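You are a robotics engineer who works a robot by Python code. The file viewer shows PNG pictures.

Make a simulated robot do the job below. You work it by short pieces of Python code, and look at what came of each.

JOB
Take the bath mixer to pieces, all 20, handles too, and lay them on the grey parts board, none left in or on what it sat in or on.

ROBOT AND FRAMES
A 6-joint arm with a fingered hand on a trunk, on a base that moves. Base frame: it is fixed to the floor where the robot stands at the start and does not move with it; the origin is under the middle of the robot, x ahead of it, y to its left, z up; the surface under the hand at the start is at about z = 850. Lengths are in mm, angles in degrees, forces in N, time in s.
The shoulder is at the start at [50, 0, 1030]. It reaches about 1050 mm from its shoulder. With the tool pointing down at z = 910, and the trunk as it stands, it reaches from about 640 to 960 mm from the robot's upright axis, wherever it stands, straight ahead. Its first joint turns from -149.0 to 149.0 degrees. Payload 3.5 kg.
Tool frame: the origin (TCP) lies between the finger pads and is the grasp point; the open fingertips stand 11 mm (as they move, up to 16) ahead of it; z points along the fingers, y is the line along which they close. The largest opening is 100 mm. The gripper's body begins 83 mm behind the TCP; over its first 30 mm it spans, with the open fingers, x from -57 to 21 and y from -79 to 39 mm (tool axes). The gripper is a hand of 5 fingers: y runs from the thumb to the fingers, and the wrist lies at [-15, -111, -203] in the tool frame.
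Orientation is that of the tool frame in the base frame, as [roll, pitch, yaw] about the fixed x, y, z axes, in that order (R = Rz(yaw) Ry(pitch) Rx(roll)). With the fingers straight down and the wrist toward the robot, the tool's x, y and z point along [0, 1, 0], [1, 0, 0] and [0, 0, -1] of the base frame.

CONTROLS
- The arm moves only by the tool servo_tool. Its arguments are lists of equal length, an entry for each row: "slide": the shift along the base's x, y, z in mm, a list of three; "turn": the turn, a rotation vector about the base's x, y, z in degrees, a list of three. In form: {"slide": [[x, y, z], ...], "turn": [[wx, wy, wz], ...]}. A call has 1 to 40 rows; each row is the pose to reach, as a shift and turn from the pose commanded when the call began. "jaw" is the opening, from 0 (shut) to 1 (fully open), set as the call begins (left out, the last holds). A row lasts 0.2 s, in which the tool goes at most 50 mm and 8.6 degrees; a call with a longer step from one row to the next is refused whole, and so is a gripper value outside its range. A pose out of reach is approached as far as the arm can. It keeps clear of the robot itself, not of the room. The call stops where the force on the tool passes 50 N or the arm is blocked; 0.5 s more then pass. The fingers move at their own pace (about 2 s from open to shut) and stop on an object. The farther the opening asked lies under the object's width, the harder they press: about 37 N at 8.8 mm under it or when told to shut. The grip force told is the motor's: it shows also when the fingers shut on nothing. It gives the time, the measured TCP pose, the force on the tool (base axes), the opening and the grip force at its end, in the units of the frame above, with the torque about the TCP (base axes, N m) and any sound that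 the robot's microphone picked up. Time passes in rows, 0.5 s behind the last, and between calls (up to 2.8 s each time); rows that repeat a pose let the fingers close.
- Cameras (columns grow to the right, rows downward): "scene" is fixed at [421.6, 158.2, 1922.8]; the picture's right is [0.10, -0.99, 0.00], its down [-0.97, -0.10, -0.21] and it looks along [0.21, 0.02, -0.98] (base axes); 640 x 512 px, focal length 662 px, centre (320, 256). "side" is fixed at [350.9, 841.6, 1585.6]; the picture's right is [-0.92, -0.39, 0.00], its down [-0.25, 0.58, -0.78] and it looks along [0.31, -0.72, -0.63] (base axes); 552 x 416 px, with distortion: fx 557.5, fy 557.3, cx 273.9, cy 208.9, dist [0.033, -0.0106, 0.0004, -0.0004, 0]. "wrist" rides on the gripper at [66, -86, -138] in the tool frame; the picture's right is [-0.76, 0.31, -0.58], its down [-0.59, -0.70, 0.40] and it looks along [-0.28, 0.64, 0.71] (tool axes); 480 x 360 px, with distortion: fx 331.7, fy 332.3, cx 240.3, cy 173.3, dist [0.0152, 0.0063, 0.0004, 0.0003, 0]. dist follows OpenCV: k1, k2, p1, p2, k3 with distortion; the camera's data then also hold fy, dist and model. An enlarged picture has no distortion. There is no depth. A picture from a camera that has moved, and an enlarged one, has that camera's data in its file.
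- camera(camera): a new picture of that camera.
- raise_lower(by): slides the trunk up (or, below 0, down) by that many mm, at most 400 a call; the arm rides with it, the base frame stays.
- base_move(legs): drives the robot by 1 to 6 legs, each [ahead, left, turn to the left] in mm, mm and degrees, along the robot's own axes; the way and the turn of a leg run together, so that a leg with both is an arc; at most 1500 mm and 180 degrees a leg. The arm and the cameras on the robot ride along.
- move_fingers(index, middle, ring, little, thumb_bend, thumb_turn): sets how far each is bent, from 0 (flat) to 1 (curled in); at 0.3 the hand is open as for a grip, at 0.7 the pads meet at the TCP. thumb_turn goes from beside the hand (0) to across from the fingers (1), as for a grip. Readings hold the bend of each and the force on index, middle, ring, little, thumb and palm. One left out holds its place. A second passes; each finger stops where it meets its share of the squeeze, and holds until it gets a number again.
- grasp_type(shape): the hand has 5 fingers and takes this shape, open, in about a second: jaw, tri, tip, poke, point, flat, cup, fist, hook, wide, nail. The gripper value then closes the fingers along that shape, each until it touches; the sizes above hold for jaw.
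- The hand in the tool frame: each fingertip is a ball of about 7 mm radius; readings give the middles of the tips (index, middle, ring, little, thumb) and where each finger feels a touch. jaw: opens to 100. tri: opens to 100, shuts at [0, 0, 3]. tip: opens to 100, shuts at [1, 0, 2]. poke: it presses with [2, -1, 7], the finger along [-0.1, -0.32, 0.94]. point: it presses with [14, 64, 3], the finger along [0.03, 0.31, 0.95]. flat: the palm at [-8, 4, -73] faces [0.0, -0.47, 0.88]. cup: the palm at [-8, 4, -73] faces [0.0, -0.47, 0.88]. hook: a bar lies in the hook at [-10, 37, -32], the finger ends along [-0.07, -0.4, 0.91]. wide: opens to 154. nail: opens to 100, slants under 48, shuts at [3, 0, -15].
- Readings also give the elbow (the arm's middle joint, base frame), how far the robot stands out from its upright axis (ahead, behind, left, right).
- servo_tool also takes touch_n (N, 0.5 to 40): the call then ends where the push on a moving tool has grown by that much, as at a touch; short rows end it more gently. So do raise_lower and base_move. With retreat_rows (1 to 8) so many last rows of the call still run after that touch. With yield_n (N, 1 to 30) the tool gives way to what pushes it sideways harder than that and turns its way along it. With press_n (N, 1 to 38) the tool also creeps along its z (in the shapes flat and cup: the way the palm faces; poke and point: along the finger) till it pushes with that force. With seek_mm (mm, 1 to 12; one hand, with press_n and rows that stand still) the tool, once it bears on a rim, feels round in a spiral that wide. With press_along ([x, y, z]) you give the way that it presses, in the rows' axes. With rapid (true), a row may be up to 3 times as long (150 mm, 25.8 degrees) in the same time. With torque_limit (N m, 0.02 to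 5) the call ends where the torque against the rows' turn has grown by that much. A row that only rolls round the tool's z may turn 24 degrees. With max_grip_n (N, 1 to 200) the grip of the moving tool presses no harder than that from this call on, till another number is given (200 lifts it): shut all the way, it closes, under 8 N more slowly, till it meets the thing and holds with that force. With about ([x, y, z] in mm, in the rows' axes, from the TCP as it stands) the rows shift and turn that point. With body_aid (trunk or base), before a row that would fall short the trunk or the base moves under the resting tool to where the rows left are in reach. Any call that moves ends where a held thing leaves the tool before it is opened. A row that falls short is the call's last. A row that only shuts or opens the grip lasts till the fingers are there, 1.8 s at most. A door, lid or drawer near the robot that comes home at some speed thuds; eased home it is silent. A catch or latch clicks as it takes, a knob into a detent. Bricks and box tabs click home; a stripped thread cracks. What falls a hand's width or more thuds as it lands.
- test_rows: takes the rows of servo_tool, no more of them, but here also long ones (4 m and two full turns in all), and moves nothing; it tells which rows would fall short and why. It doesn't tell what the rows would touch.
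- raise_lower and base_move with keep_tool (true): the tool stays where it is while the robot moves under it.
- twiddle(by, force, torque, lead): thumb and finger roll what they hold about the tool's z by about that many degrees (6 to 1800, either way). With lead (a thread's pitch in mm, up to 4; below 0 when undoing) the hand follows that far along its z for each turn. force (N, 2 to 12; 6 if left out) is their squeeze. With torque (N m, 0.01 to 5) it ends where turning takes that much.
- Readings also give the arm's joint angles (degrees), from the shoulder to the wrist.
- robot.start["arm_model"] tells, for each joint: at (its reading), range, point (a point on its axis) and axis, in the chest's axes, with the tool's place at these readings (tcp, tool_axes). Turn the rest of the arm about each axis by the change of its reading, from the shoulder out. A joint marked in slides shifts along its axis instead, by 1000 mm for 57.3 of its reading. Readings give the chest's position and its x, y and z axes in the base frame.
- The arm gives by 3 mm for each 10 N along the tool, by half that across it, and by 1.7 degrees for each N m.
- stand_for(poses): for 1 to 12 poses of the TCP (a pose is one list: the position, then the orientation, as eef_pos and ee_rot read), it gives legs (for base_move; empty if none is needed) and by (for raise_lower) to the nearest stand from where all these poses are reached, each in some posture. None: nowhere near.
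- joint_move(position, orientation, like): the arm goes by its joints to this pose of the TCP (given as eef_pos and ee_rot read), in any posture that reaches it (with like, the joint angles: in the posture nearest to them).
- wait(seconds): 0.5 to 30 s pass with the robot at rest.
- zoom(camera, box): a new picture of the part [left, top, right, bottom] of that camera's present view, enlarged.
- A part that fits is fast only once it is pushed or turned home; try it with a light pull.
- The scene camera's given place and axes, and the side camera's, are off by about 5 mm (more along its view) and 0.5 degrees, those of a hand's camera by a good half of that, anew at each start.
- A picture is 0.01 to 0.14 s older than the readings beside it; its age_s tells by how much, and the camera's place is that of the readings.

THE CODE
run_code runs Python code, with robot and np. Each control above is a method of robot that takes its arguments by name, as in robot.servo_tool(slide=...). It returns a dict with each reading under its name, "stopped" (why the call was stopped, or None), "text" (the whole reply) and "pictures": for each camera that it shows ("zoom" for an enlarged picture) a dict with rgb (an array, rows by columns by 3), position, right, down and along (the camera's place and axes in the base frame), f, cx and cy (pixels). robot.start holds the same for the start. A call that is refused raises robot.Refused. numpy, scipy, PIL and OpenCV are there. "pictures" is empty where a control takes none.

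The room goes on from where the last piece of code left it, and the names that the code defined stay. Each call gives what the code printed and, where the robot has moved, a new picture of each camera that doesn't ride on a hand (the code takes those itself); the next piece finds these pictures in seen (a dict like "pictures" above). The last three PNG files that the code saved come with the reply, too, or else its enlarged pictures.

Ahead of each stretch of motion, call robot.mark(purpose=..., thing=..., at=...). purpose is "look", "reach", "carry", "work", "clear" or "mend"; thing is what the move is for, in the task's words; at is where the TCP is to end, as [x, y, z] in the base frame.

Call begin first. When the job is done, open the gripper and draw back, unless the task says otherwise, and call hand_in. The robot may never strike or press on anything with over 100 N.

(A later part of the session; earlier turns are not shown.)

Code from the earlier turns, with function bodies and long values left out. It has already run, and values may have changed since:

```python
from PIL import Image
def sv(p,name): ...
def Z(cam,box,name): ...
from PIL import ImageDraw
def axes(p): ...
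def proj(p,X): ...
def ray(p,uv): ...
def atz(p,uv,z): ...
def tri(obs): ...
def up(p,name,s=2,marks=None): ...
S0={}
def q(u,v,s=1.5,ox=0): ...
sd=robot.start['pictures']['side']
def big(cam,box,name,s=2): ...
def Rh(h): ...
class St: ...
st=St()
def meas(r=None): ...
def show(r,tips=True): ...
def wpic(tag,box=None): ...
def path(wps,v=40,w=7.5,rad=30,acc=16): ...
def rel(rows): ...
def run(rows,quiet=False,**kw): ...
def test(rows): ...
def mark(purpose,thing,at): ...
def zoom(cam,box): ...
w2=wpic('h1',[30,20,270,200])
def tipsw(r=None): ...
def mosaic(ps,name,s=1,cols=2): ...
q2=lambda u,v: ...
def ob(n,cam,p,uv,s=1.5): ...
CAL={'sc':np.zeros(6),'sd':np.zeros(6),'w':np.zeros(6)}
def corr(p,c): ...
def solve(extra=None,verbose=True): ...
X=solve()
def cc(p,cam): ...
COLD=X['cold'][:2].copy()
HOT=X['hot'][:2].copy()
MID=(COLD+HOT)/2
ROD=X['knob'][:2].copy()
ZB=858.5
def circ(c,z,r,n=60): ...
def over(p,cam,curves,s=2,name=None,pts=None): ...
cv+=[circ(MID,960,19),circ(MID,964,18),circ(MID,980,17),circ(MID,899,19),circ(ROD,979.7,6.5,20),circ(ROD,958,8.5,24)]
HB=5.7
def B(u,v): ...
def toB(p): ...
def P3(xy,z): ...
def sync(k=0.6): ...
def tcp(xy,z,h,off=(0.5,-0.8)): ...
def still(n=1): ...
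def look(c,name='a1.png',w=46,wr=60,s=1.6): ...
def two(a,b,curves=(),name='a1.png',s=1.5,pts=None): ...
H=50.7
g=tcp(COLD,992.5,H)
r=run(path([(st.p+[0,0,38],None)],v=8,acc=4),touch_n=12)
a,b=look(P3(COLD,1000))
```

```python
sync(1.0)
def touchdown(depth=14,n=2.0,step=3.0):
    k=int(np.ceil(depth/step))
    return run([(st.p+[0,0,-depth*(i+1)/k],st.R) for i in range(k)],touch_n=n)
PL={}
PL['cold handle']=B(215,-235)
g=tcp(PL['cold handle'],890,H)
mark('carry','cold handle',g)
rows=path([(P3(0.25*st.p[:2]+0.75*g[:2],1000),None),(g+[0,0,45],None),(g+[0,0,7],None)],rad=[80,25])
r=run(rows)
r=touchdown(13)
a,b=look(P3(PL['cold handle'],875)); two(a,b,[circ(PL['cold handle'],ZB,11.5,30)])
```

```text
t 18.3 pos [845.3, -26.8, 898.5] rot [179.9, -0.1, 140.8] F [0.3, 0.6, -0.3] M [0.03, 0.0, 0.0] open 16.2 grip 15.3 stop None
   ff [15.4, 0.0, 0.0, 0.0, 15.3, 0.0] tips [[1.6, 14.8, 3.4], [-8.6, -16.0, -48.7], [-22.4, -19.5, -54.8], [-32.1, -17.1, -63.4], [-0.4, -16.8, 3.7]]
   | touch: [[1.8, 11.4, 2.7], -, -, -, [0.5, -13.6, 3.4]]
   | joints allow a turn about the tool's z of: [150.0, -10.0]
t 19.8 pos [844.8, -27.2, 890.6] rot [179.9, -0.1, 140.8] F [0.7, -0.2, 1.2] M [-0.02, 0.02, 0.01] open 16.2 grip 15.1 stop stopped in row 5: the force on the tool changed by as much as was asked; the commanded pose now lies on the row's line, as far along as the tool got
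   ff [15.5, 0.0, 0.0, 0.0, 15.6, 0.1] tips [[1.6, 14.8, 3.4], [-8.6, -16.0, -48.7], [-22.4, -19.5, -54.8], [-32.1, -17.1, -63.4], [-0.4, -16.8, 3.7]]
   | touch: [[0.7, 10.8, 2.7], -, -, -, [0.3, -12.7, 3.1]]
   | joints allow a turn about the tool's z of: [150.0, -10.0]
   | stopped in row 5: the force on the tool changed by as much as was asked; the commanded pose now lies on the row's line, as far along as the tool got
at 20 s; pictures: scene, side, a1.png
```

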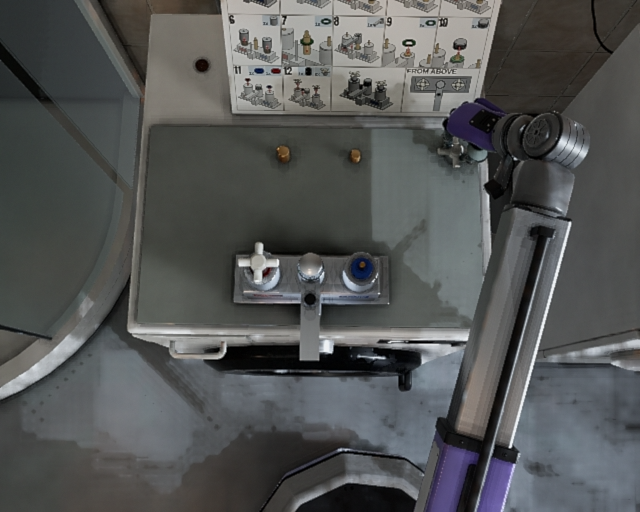

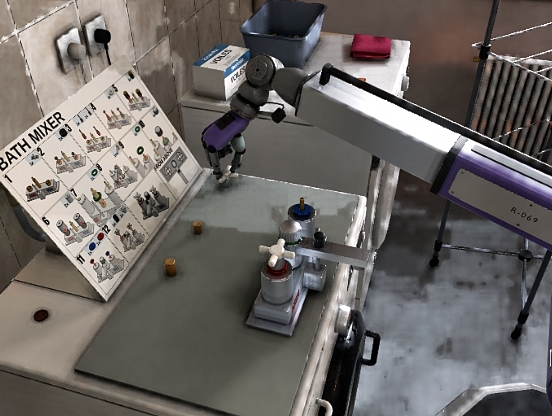

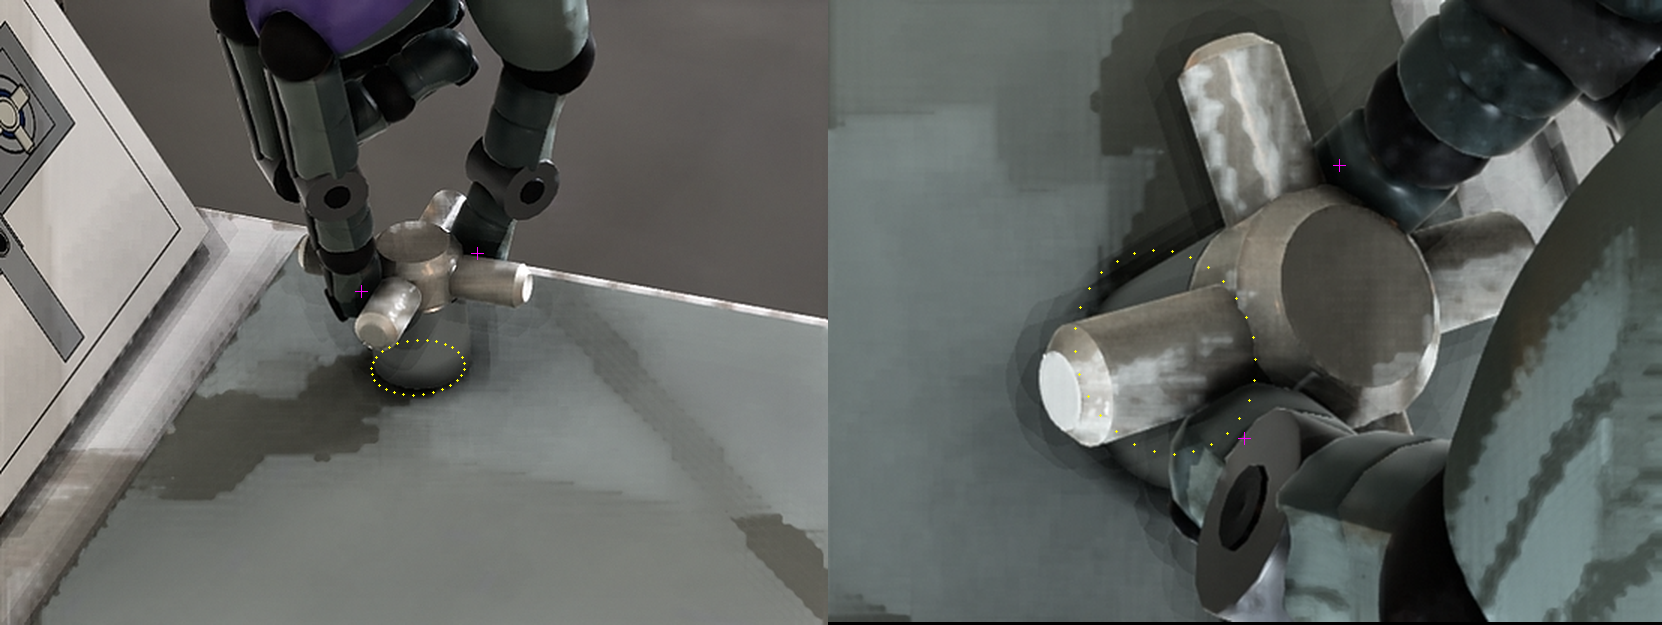

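```python
def release(thing,jaw):
    mark('clear',thing,st.p); return run(still(1),jaw=jaw,quiet=True)
release('cold handle',0.40)
g=tcp(HOT,993,H)
mark('reach','hot handle',g)
p0=st.p.copy()
rows=path([(p0+[0,0,60],None),(P3(0.5*p0[:2]+0.5*g[:2],1045),None),(g+[0,0,45],None),(g,None)],rad=[30,100,25],acc=(16,10))
r=run(rows)
a,b=look(P3(HOT,992)); two(a,b,[circ(HOT,999.8,8.5,24)])
```

```text
t 29.2 pos [601.8, 260.5, 991.9] rot [179.9, -0.1, 140.8] F [-0.3, -0.1, 0.4] M [0.04, -0.01, 0.0] open 34.8 grip 0.1 stop None
   ff [0.1, 0.0, 0.0, 0.0, 0.1, 0.0] tips [[-0.8, 26.6, 3.9], [-9.0, -12.7, -32.4], [-23.0, -15.9, -41.2], [-33.3, -15.8, -49.4], [-0.4, -28.0, 3.2]]
   | joints allow a turn about the tool's z of: [110.0, -30.0]
at 29 s; pictures: scene, side, a1.png
```

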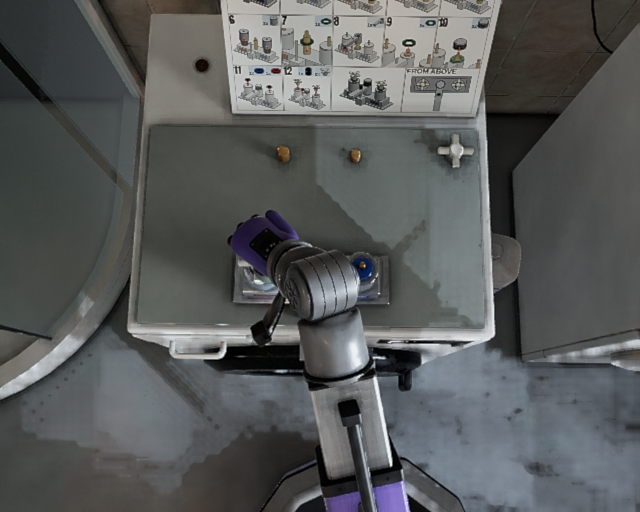

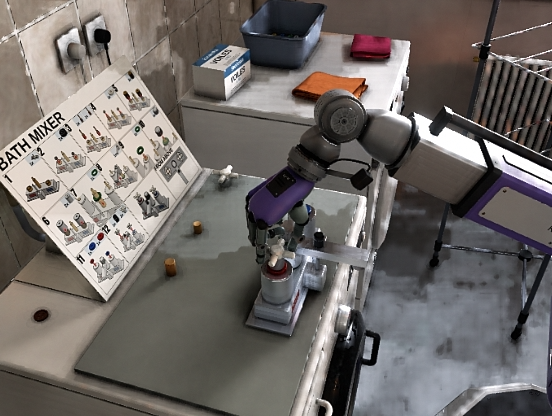

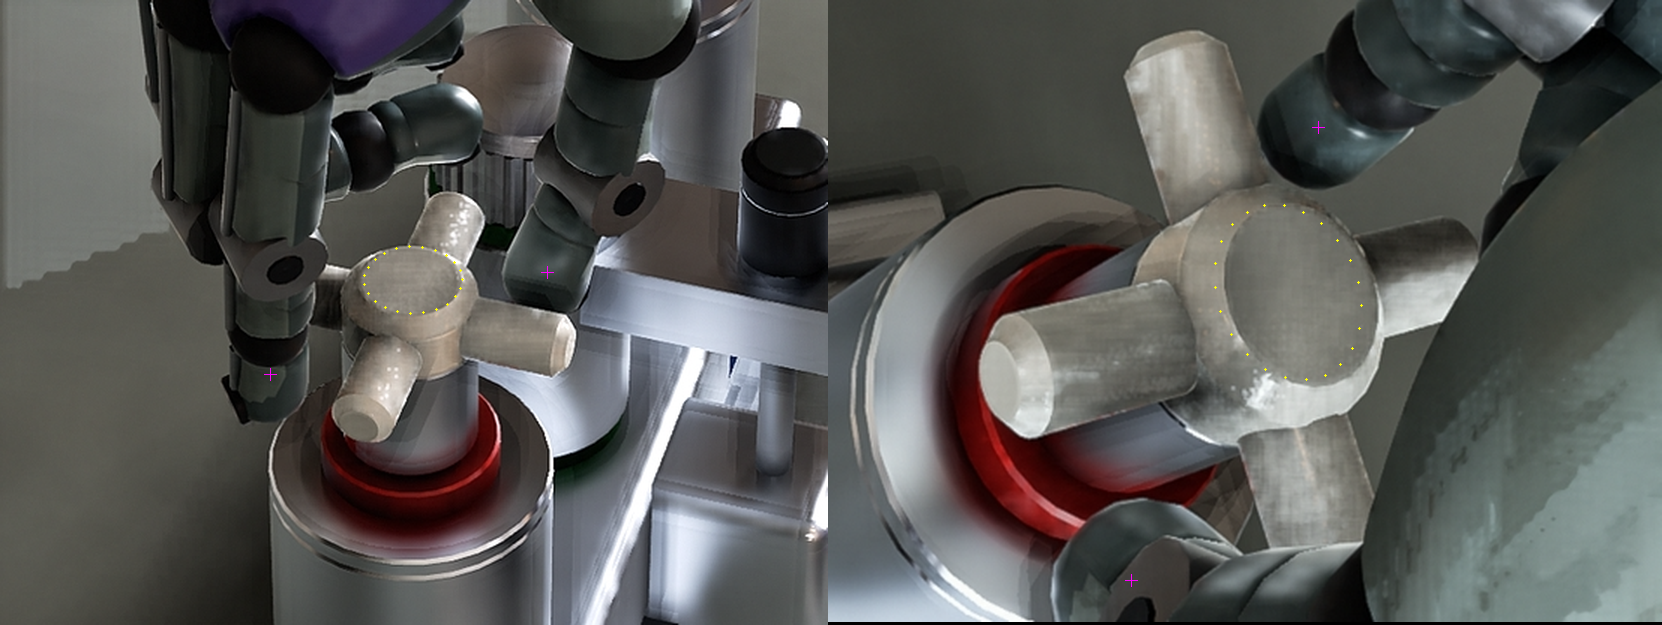

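```python
def grip(n,**kw): return run(still(1),jaw=0.0,max_grip_n=n,**kw)
def held(r,lo=2): return r['finger forces'][0]>lo and r['finger forces'][4]>lo and r['opening']>1
r=grip(15); zg=r['eef_pos'][2]
mark('work','hot handle',st.p+[0,0,36])
r=run(path([(st.p+[0,0,36],None)],v=8,acc=4),touch_n=12)
a,b=look(P3(HOT,1000)); two(a,b,[circ(HOT,963,15.5,40)])
```

```text
t 30.5 pos [601.6, 260.2, 992.1] rot [179.9, -0.1, 140.8] F [0.5, -0.8, -0.1] M [0.02, 0.01, 0.02] open 21.5 grip 14.8 stop None
   ff [1.3, 0.0, 0.0, 0.0, 2.2, 0.1] tips [[1.0, 19.8, 4.6], [-9.0, -12.7, -32.4], [-23.0, -15.9, -41.2], [-33.3, -15.8, -49.4], [0.1, -16.0, 2.7]]
   | mean force: [-0.16, -0.23, -0.23]
   | touch: [[0.9, 14.0, 3.3], -, -, -, [1.8, -10.6, 4.2]]
   | joints allow a turn about the tool's z of: [110.0, -30.0]
t 32.2 pos [603.0, 263.3, 1012.3] rot [179.9, -0.1, 140.8] F [-0.7, 0.1, -0.3] M [0.02, -0.02, -0.01] open 16.1 grip 0.0 stop stopped in row 5: the held thing left the tool; the commanded pose is now the measured one
   ff [0.0, 0.0, 0.0, 0.0, 0.0, 0.0] tips [[0.1, 13.1, 2.7], [-8.9, -11.5, -32.8], [-24.8, -16.1, -40.7], [-33.3, -15.8, -49.4], [-0.3, -8.4, 2.4]]
   | joints allow a turn about the tool's z of: [110.0, -30.0]
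   | stopped in row 5: the held thing left the tool; the commanded pose is now the measured one
at 35 s; pictures: scene, side, a1.png
```

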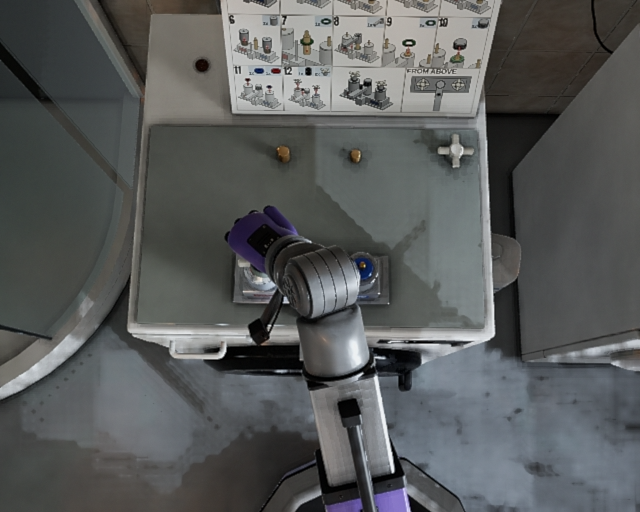

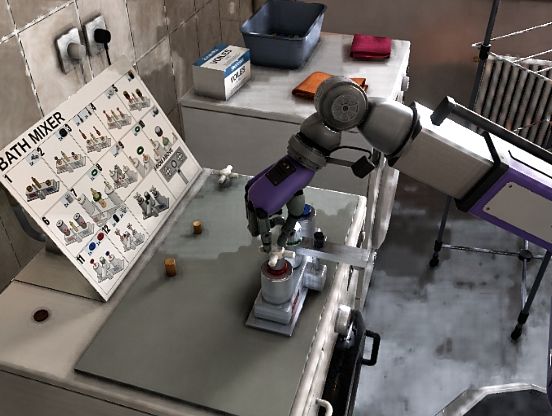

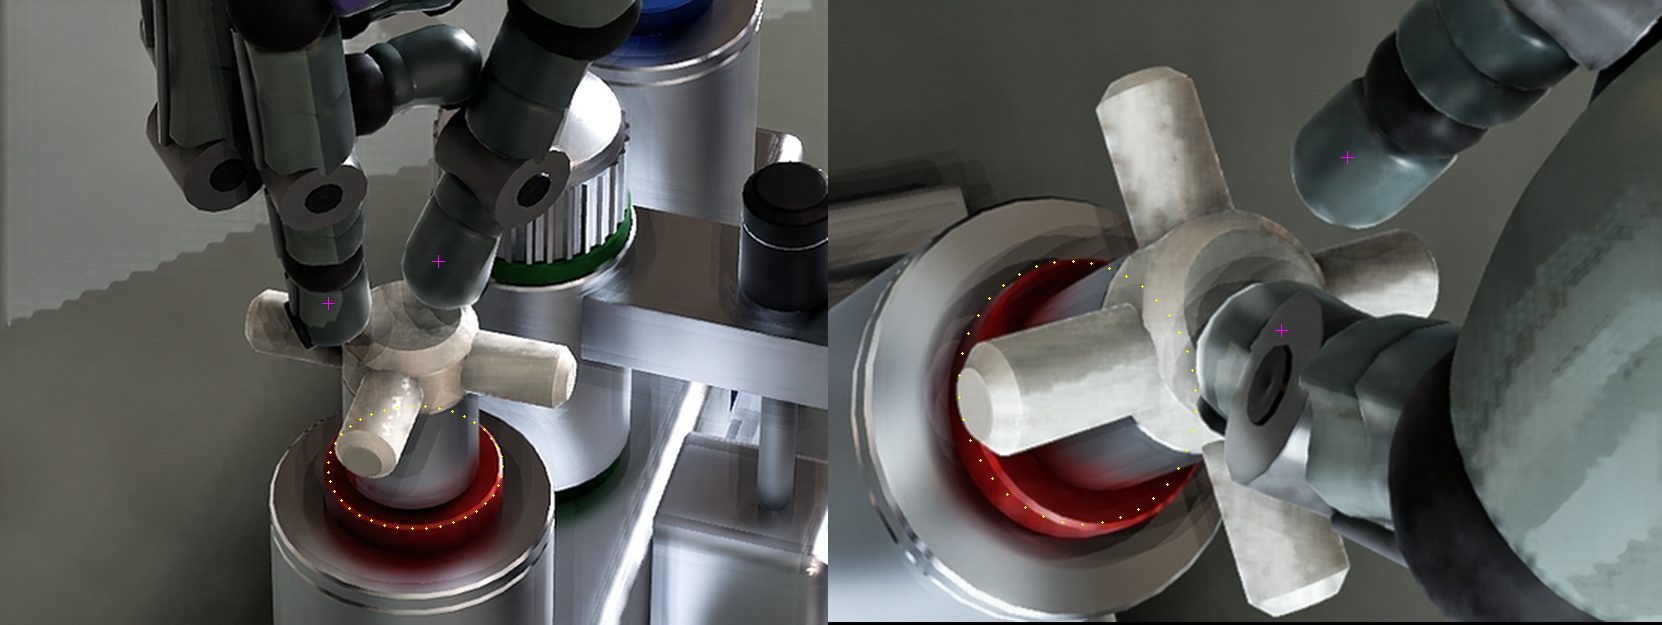

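```python
def grip(n,rows=4,**kw):
    r=run(still(rows),jaw=0.0,max_grip_n=n,quiet=True,**kw)
    for i in range(2):
        if min(r['finger forces'][0]+r['finger forces'][1],r['finger forces'][4])>0.7*n: break
        r=run(still(3),quiet=True)
    show(r); return r
g=tcp(HOT,993.5,H)
mark('mend','hot handle',g)
r=run(still(1)+path([(g+[0,0,12],Rh(H)),(g,Rh(H))],v=15,acc=8),jaw=0.38)
r=grip(15); zg=r['eef_pos'][2]
if held(r,9):
    mark('work','hot handle',st.p+[0,0,36])
    r=run(path([(st.p+[0,0,36],None)],v=8,acc=4),touch_n=12)
a,b=look(P3(HOT,1000)); two(a,b,[circ(HOT,963,15.5,40)])
```

```text
t 41.4 pos [600.5, 260.1, 993.5] rot [179.9, -0.1, 140.8] F [0.0, -0.4, 0.3] M [0.01, 0.01, -0.01] open 32.1 grip 0.1 stop None
   ff [0.0, 0.1, 0.0, 0.0, 0.1, 0.1] tips [[0.5, 25.9, 4.3], [-8.2, -11.4, -32.6], [-23.8, -15.6, -39.6], [-33.3, -15.8, -49.4], [0.3, -27.8, 3.1]]
   | joints allow a turn about the tool's z of: [110.0, -30.0]
t 43.9 pos [600.3, 259.7, 993.3] rot [179.9, -0.1, 140.8] F [0.9, 0.7, 0.5] M [0.04, -0.04, 0.04] open 19.1 grip 14.6 stop None
   ff [13.1, 0.0, 0.0, 0.1, 12.5, 0.0] tips [[0.0, 18.9, 4.0], [-8.4, -16.2, -47.3], [-22.7, -18.9, -53.0], [-32.1, -17.8, -61.4], [0.5, -12.3, 2.1]]
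   | mean force: [0.09, 0.24, 0.06]
   | touch: [[0.2, 14.7, 3.7], -, -, -, [-0.4, -8.3, 3.8]]
   | joints allow a turn about the tool's z of: [110.0, -30.0]
t 46.1 pos [602.4, 259.1, 1030.0] rot [179.9, -0.1, 140.8] F [0.7, -0.6, -0.2] M [0.02, -0.01, -0.02] open 18.9 grip 15.6 stop None
   ff [13.2, 0.0, 0.1, 0.0, 13.2, 0.0] tips [[0.0, 18.9, 4.0], [-7.7, -15.9, -48.2], [-22.5, -19.9, -55.1], [-32.5, -17.1, -61.9], [0.2, -13.2, 2.6]]
   | touch: [[0.4, 14.7, 4.0], -, -, -, [-0.7, -8.2, 2.9]]
   | joints allow a turn about the tool's z of: [110.0, -30.0]
   | heard: pop
at 46 s; pictures: scene, side, a1.png
```

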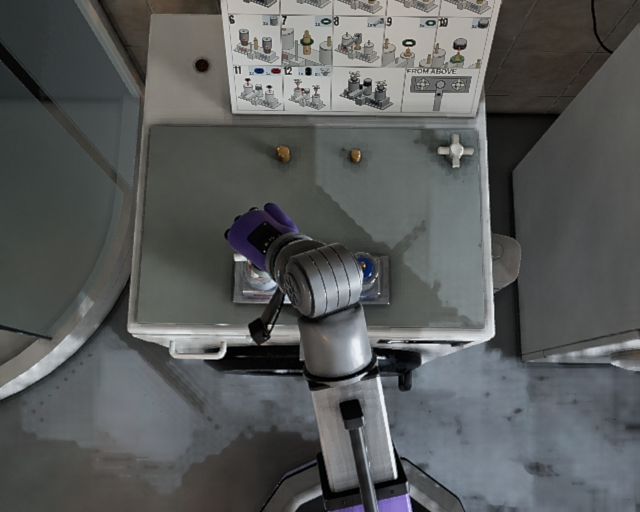

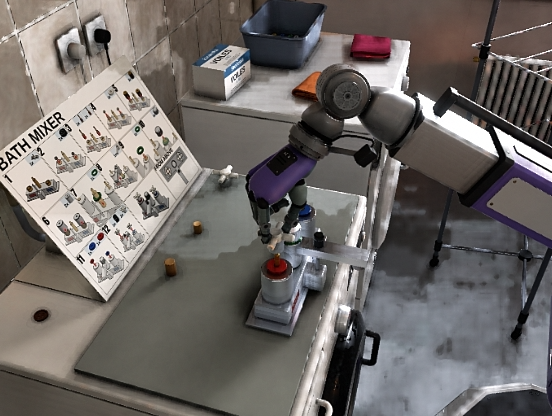

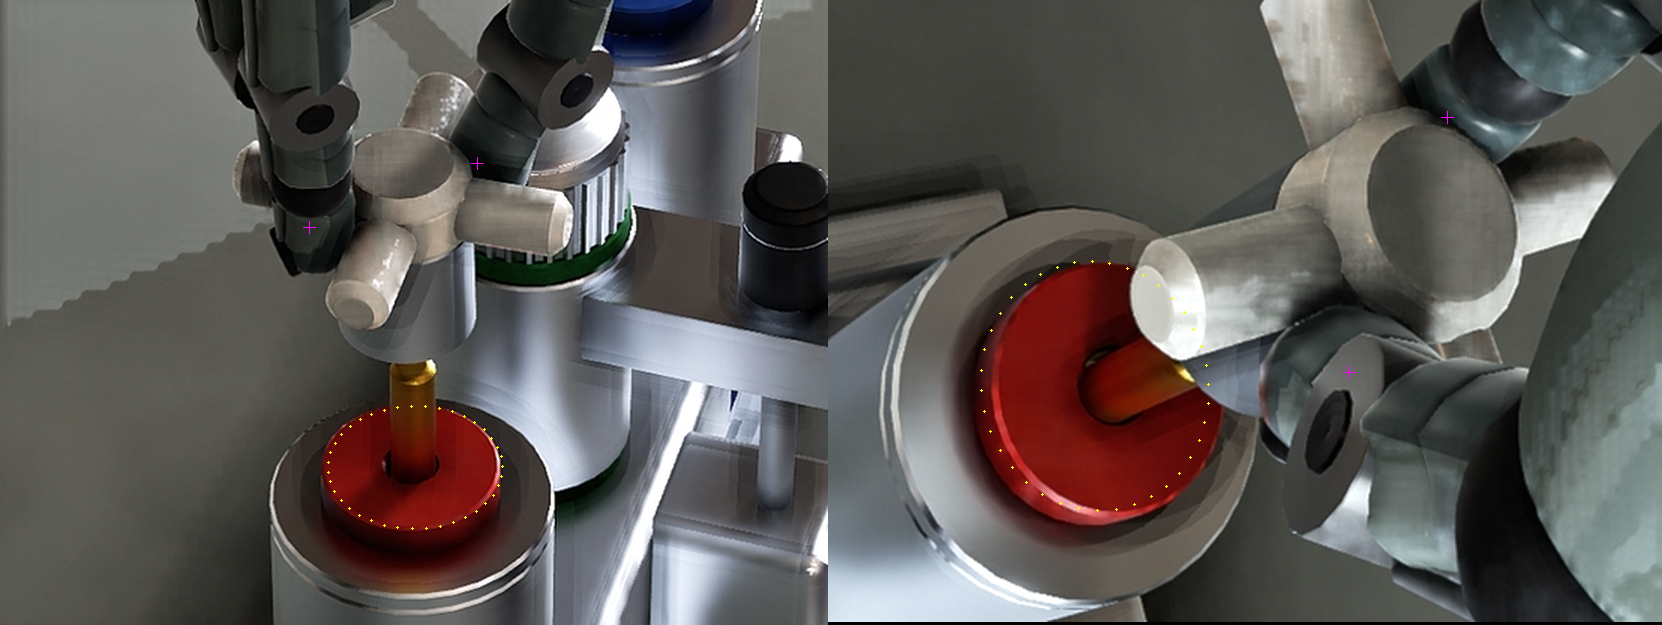

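```python
def carry(thing,xy,zt,h,ztop=None,off=(0.5,-0.8),f=0.75,pre=6,n=2.0,first=None,depth=None):
    PL[thing]=np.array(xy); g=tcp(xy,zt,h,off); mark('carry',thing,g)
    ztop=st.p[2] if ztop is None else ztop
    wps=[(P3((1-f)*st.p[:2]+f*g[:2],ztop),Rh(h)),(g+[0,0,40],None),(g+[0,0,pre],None)]; rad=[70,25]
    if first is not None: wps=[(P3(st.p[:2],first),None)]+wps; rad=[8]+rad
    r=run(path(wps,rad=rad),quiet=True)
    if r['stopped']: show(r); return r
    sync(1.0)
    return touchdown(depth or (st.p[2]-zt+6),n)
def reach(thing,g,h,jaw,ztop=1035,up_=45,down=40,**kw):
    mark('reach',thing,g); p0=st.p.copy()
    wps=[(p0+[0,0,up_],None),(P3(0.6*p0[:2]+0.4*g[:2],ztop),None),(P3(g[:2],max(ztop,g[2]+down)),Rh(h)),(g,None)]
    return run(path(wps,rad=[25,70,25],acc=(16,10)),jaw=jaw,**kw)
r=carry('hot handle',B(215,235),858.8+993.3-963,H,ztop=1025,off=(0.3,3))
a,b=look(P3(PL['hot handle'],875)); two(a,b,[circ(PL['hot handle'],ZB,11.5,30)])
```

```text
t 50.2 pos [796.4, 435.9, 890.9] rot [179.9, -0.1, 140.8] F [0.9, -0.4, 0.3] M [0.04, -0.04, 0.01] open 19.0 grip 15.2 stop stopped in row 5: the force on the tool changed by as much as was asked; the commanded pose now lies on the row's line, as far along as the tool got
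   ff [13.7, 0.0, 0.0, 0.0, 13.4, 0.0] tips [[0.0, 18.9, 4.0], [-8.0, -15.4, -48.8], [-22.5, -19.9, -55.1], [-32.5, -17.1, -61.9], [0.5, -12.9, 1.7]]
   | touch: [[-0.1, 15.5, 4.2], -, -, -, [-0.2, -8.2, 2.9]]
   | joints allow a turn about the tool's z of: [80.0, -20.0]
   | stopped in row 5: the force on the tool changed by as much as was asked; the commanded pose now lies on the row's line, as far along as the tool got
at 50 s; pictures: scene, side, a1.png
```

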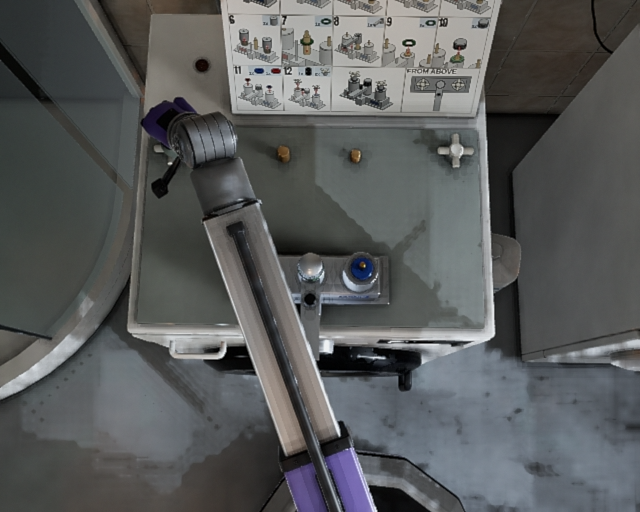

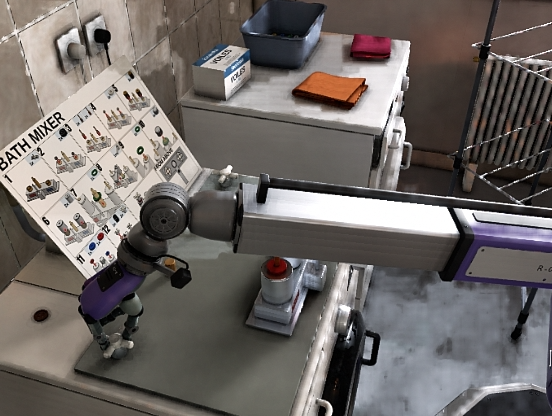

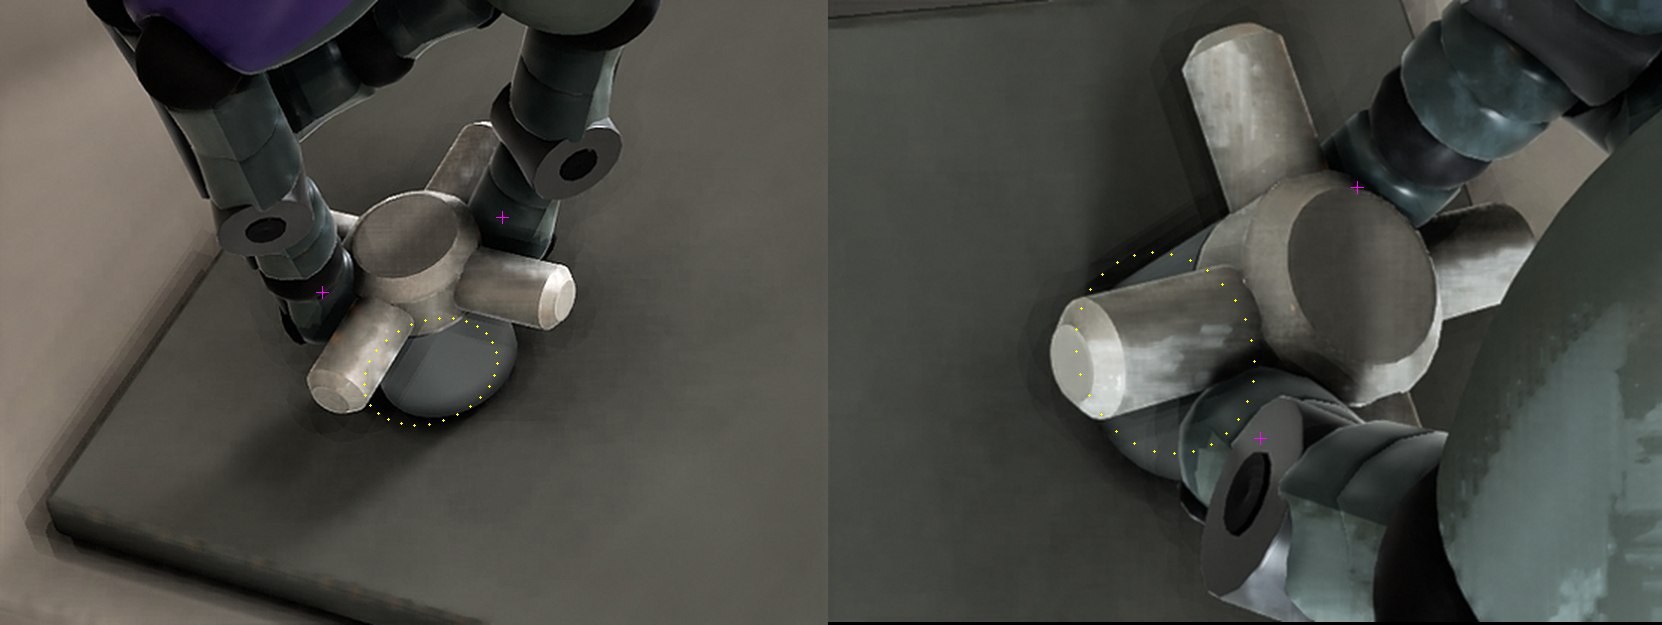

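```python
release('hot handle',0.38)
g=tcp(MID,975,H,off=(0.3,0))
r=reach('spout cap',g,H,0.50,ztop=1030)
a,b=look(P3(MID,972)); two(a,b,[circ(MID,980,17,40),circ(MID,962,19,40)])
```

```text
t 55.0 pos [608.3, 186.6, 972.5] rot [-179.5, 0.0, 140.9] F [1.4, -0.2, -0.4] M [-0.01, -0.01, 0.0] open 49.8 grip 0.1 stop None
   ff [0.0, 0.1, 0.0, 0.0, 0.0, 0.0] tips [[-0.2, 32.4, 4.2], [-9.4, -12.0, -32.1], [-24.4, -17.0, -41.3], [-33.4, -15.9, -48.6], [0.0, -33.5, 2.3]]
   | joints allow a turn about the tool's z of: [120.0, -20.0]
at 55 s; pictures: scene, side, a1.png
```

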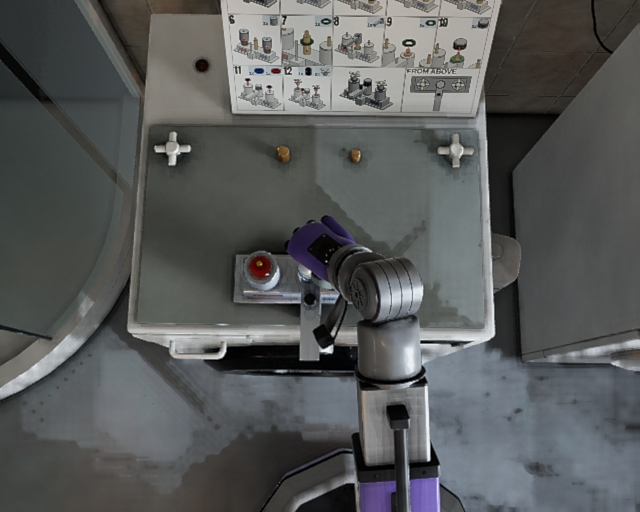

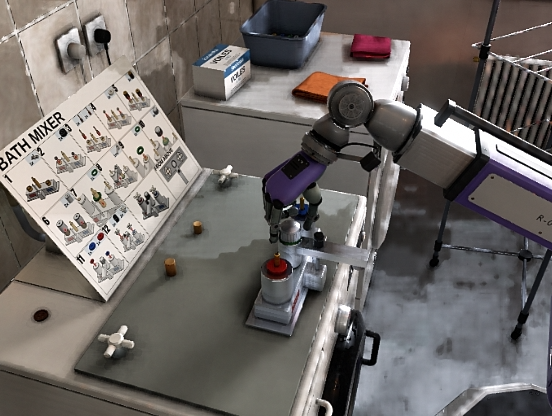

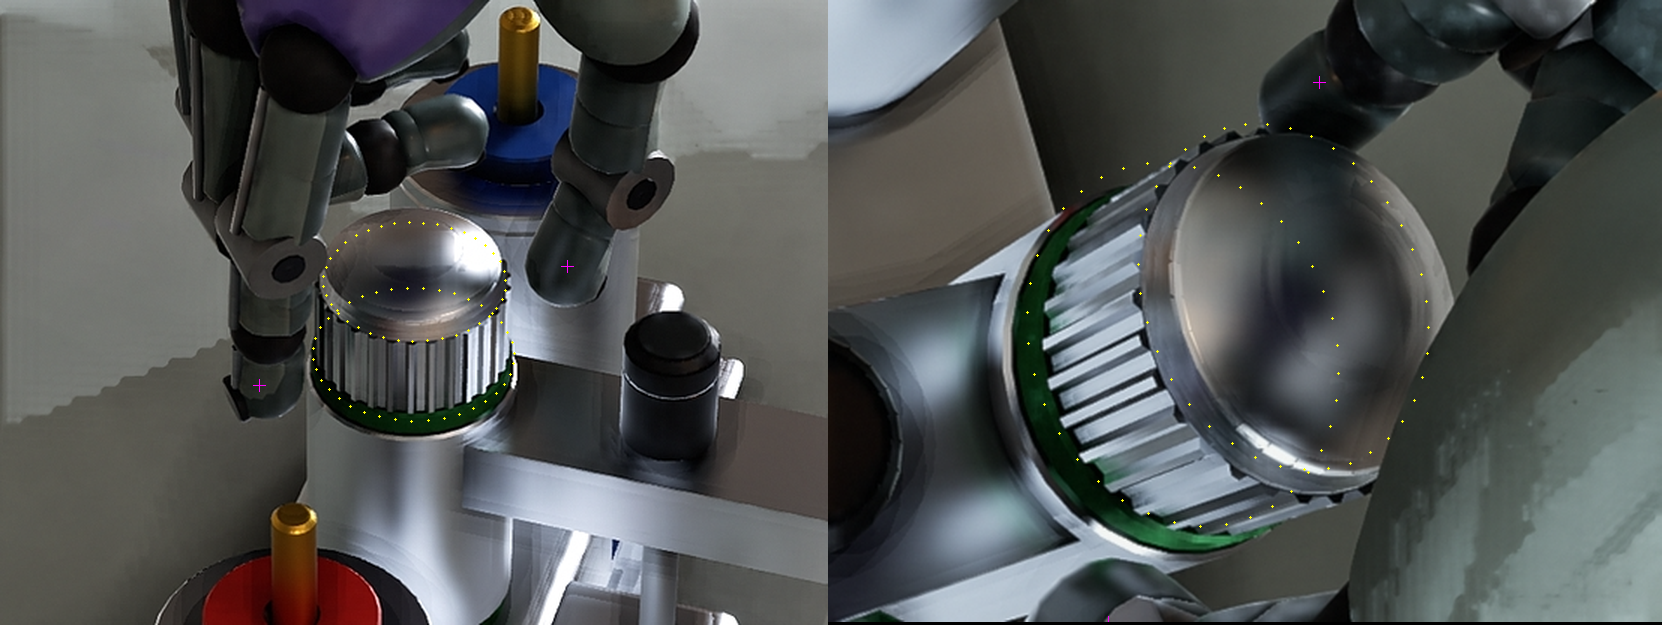

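```python
r=robot.camera(camera='wrist'); print(r.keys(), r.get('eef_pos'))
mark('work','spout cap',st.p)
r=robot.twiddle(by=-360,force=8,lead=-1.5); st.last=r; show(r); print(r['text'][-400:])
a,b=look(P3(MID,972)); two(a,b,[circ(MID,980,17,40),circ(MID,962,19,40)])
```

```text
dict_keys(['stopped', 'text', 'taken', 'pictures']) None
t 117.9 pos [608.8, 188.3, 977.3] rot [-179.5, 0.8, 141.2] F [-0.7, -1.3, -0.4] M [0.01, 0.0, -0.01] open 29.9 grip 0.0 stop None
   ff [0.0, 0.1, 0.0, 0.0, 0.1, 0.0] tips [[-0.1, 23.9, 3.3], [-8.3, -12.4, -33.3], [-23.6, -17.2, -40.9], [-33.4, -15.9, -48.6], [0.0, -24.5, 2.7]]
   | mean force: [0.13, 0.56, 0.02]
   | fingers rolled: -360.0
   | strokes: 6
-33.4, -15.9, -48.6], [0.0, -24.5, 2.7]]
joint angles: [-10.6, 114.6, 0.0, 4.5, 22.4, -85.2, -37.0]
elbow: [460.6, 77.3, 1141.5]
trunk travel left (down, up): [-445.0, 265.0]
robot x, y, heading: [-1.2, 0.5, 0.2]
stands out: [671.0, 310.0, 310.0, 310.0]
chest position: [-0.5, 0.7, 949.4]
chest axes: [[1.0, 0.0, -0.0006], [0.0, 1.0, -0.0009], [0.0006, 0.0009, 1.0]]
fingers rolled: -360.0
strokes: 6
at 118 s; pictures: scene, side, a1.png
```

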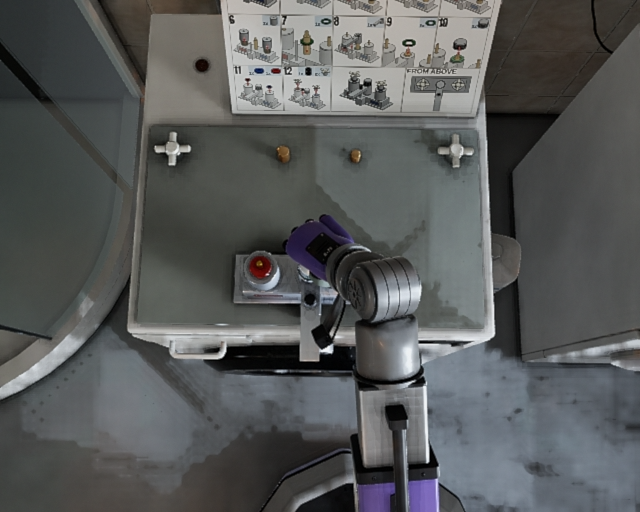

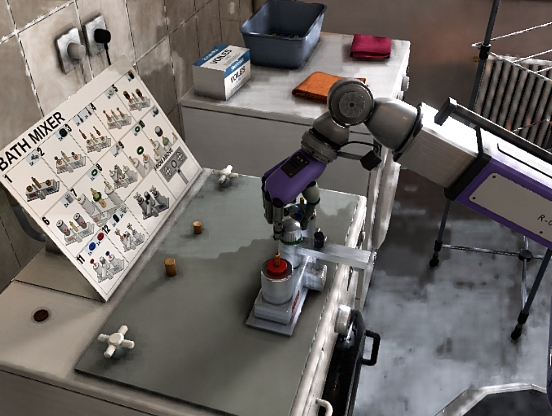

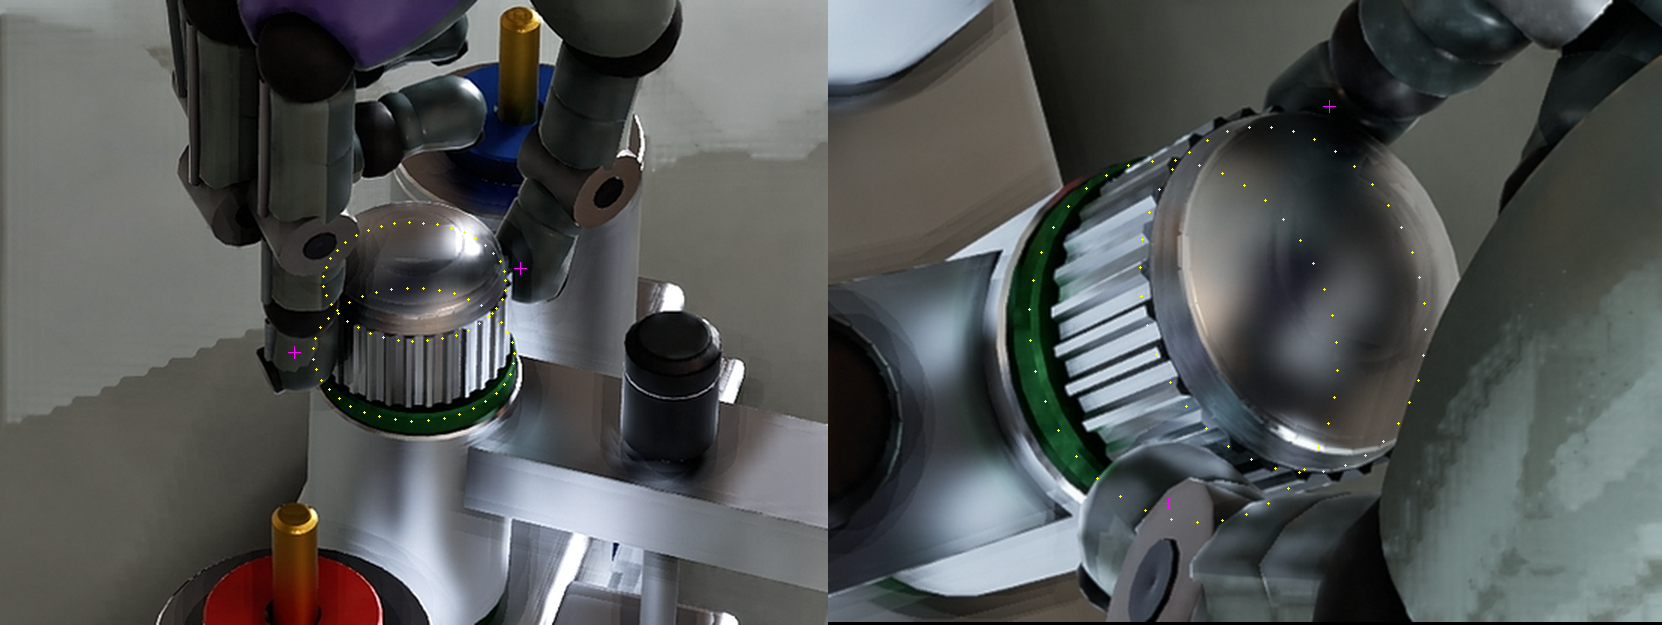

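```python
import time
t0=time.time()
r=robot.twiddle(by=-1800,force=8,lead=-2.0); st.last=r; show(r); print(time.time()-t0)
a,b=look(P3(MID,975)); two(a,b,[circ(MID,980,17,40),circ(MID,962,19,40)])
```

```text
t 185.1 pos [608.9, 187.2, 981.9] rot [-179.8, 1.3, 141.5] F [-0.1, 0.2, -0.2] M [-0.01, -0.05, 0.04] open 35.7 grip 0.1 stop None
   ff [0.1, 0.1, 0.0, 0.1, 0.0, 0.0] tips [[-0.2, 26.2, 3.8], [-9.6, -12.2, -33.6], [-23.6, -17.1, -40.9], [-33.2, -16.2, -49.3], [-0.3, -27.2, 3.1]]
   | mean force: [-0.09, 0.21, -0.07]
   | fingers rolled: -300.0
   | strokes: 5
253.25711107254028
at 185 s; pictures: scene, side, a1.png
```

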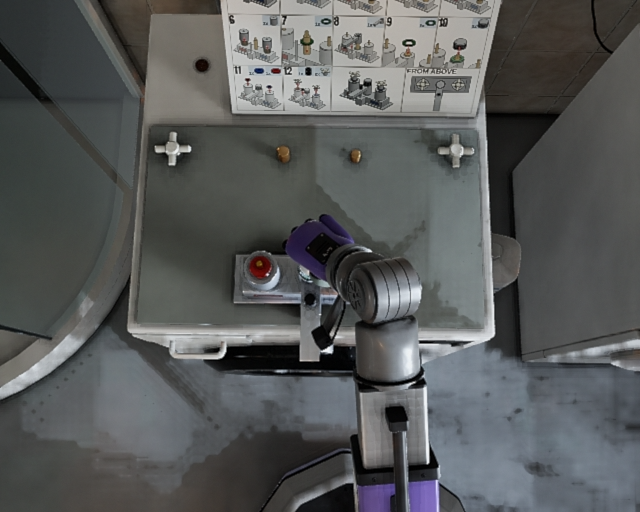

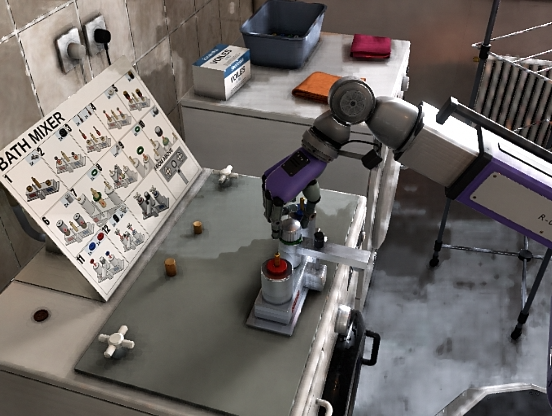

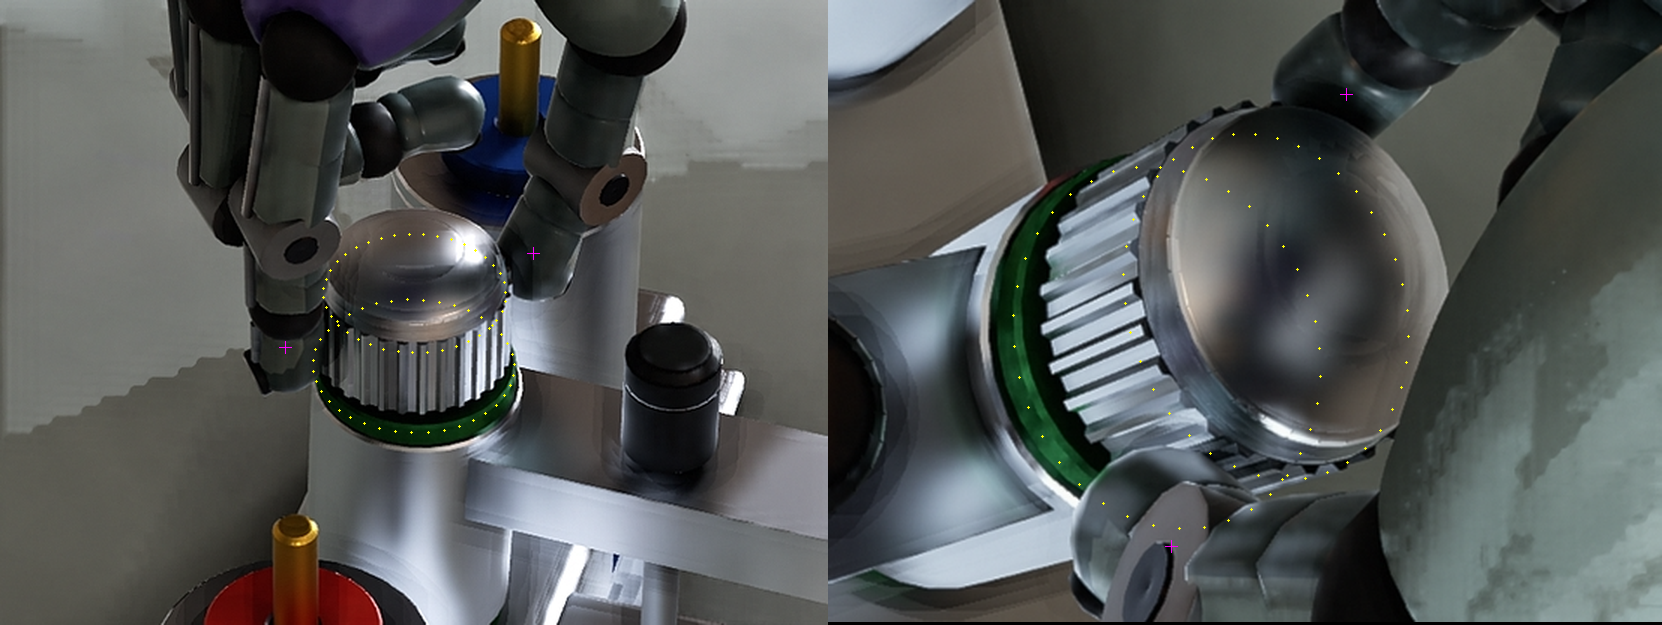

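```python
st.p,st.R=meas()
g=tcp(MID,977.5,H,off=(0,0))
mark('work','spout cap',g)
r=run([(g,Rh(H))])
r=robot.twiddle(by=-1800,force=8,lead=-1.5); st.last=r; show(r)
a,b=look(P3(MID,975)); two(a,b,[circ(MID,980,17,40),circ(MID,962,19,40)])
```

```text
t 185.8 pos [608.3, 186.1, 976.1] rot [179.9, 0.3, 141.0] F [1.4, -0.3, -0.4] M [0.02, 0.0, 0.01] open 35.7 grip 0.0 stop None
   ff [0.0, 0.1, 0.0, 0.1, 0.1, 0.1] tips [[-0.2, 26.2, 3.8], [-9.6, -12.2, -33.6], [-23.6, -17.1, -40.9], [-33.7, -15.5, -49.1], [-0.3, -27.2, 3.1]]
   | joints allow a turn about the tool's z of: [120.0, -20.0]
t 258.8 pos [610.0, 187.7, 978.1] rot [179.7, 0.2, 141.2] F [-0.3, 0.5, 0.3] M [0.01, 0.01, -0.04] open 36.8 grip 0.2 stop None
   ff [0.0, 0.0, 0.0, 0.0, 0.0, 0.0] tips [[-0.1, 27.8, 4.1], [-7.7, -12.1, -33.5], [-23.6, -17.1, -40.9], [-33.7, -15.5, -49.1], [0.1, -29.4, 3.1]]
   | mean force: [0.03, -0.04, 0.0]
   | fingers rolled: -300.0
   | strokes: 5
at 259 s; pictures: scene, side, a1.png
```

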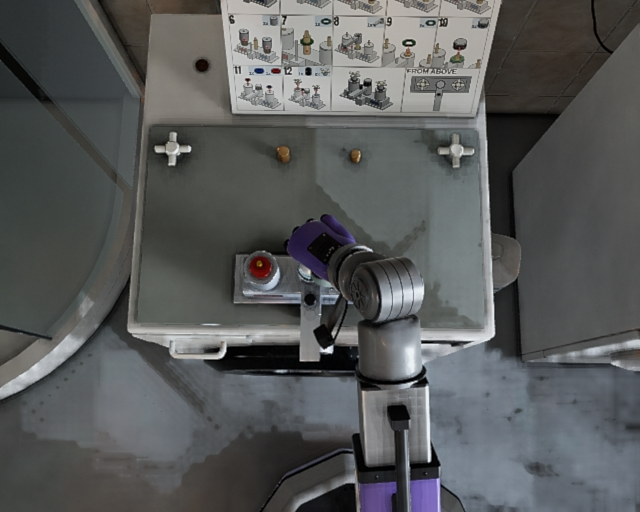

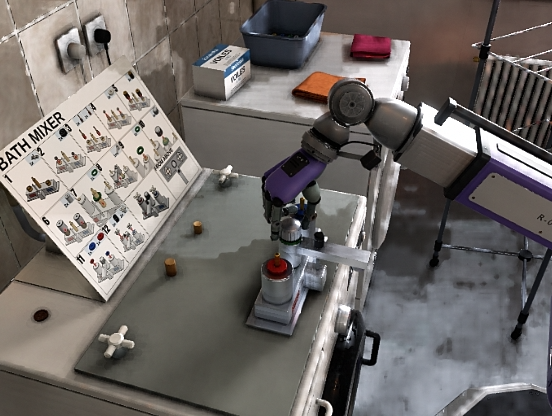

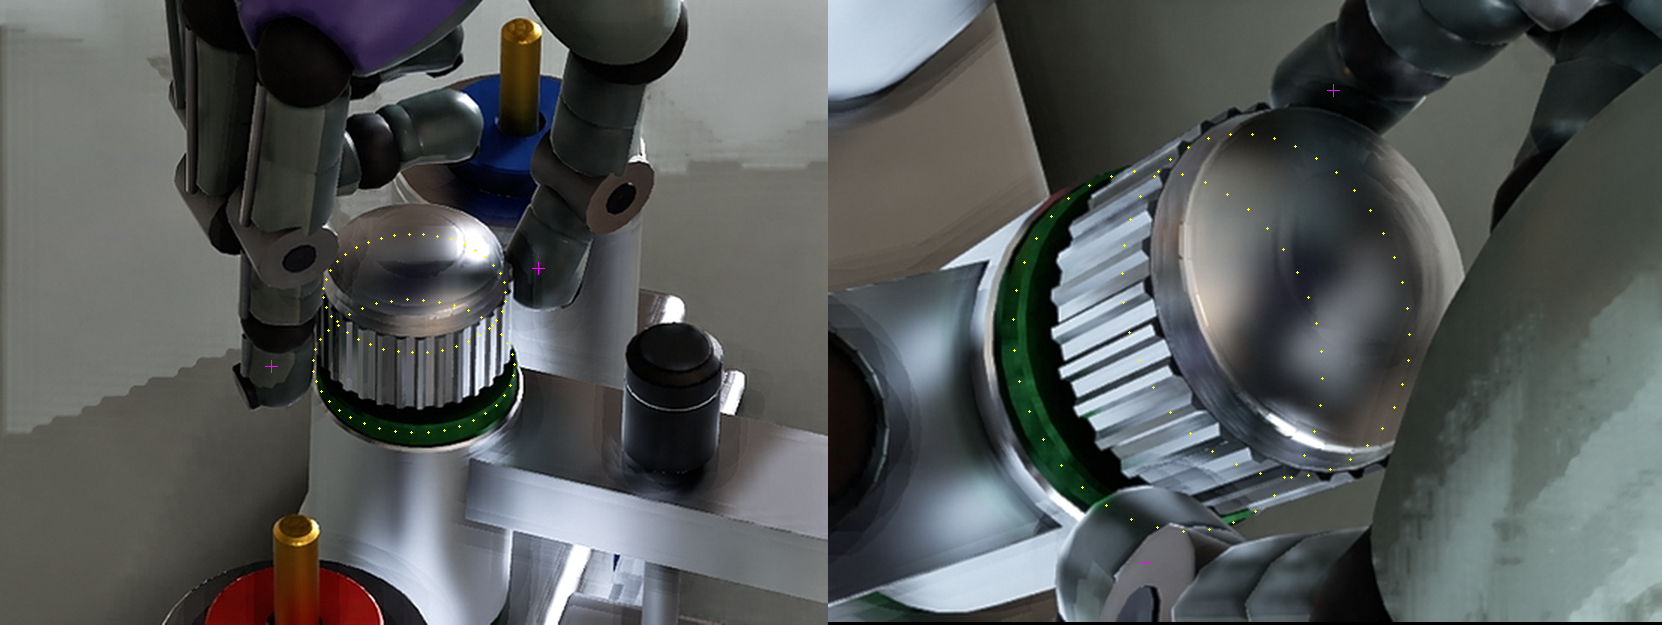

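```python
for i in range(2):
    r=robot.twiddle(by=-1800,force=8,lead=-1.5); st.last=r; show(r)
    if r['stopped'] or r['gripper_force']>1 or r['eef_pos'][2]>984: break
a,b=look(P3(MID,975)); two(a,b,[circ(MID,980,17,40),circ(MID,962,19,40)])
```

```text
t 326.0 pos [609.7, 188.9, 979.2] rot [179.3, 0.8, 140.8] F [-0.1, -0.7, 0.1] M [-0.01, 0.01, 0.01] open 45.2 grip 0.0 stop None
   ff [0.0, 0.0, 0.0, 0.0, 0.0, 0.0] tips [[-0.1, 28.0, 3.8], [-8.3, -12.5, -32.9], [-24.2, -16.4, -40.8], [-33.4, -16.1, -48.8], [-0.9, -30.8, 3.0]]
   | mean force: [0.03, 0.17, 0.2]
   | fingers rolled: -300.0
   | strokes: 5
t 370.1 pos [609.8, 188.9, 986.9] rot [179.5, 1.2, 141.0] F [-1.0, 0.8, -0.8] M [-0.01, -0.01, -0.01] open 31.1 grip 8.1 stop it has come off its thread and is still held
   ff [7.8, 0.0, 0.1, 0.0, 7.6, 0.1] tips [[0.4, 19.8, 4.6], [-8.2, -16.3, -48.8], [-23.5, -19.8, -54.7], [-32.7, -16.7, -64.0], [-0.7, -24.2, 1.6]]
   | touch: [[-1.9, 16.8, 4.0], -, -, -, [-0.2, -18.9, 3.2]]
   | fingers rolled: -240.0
   | strokes: 4
   | stopped: it has come off its thread and is still held
at 370 s; pictures: scene, side, a1.png
```

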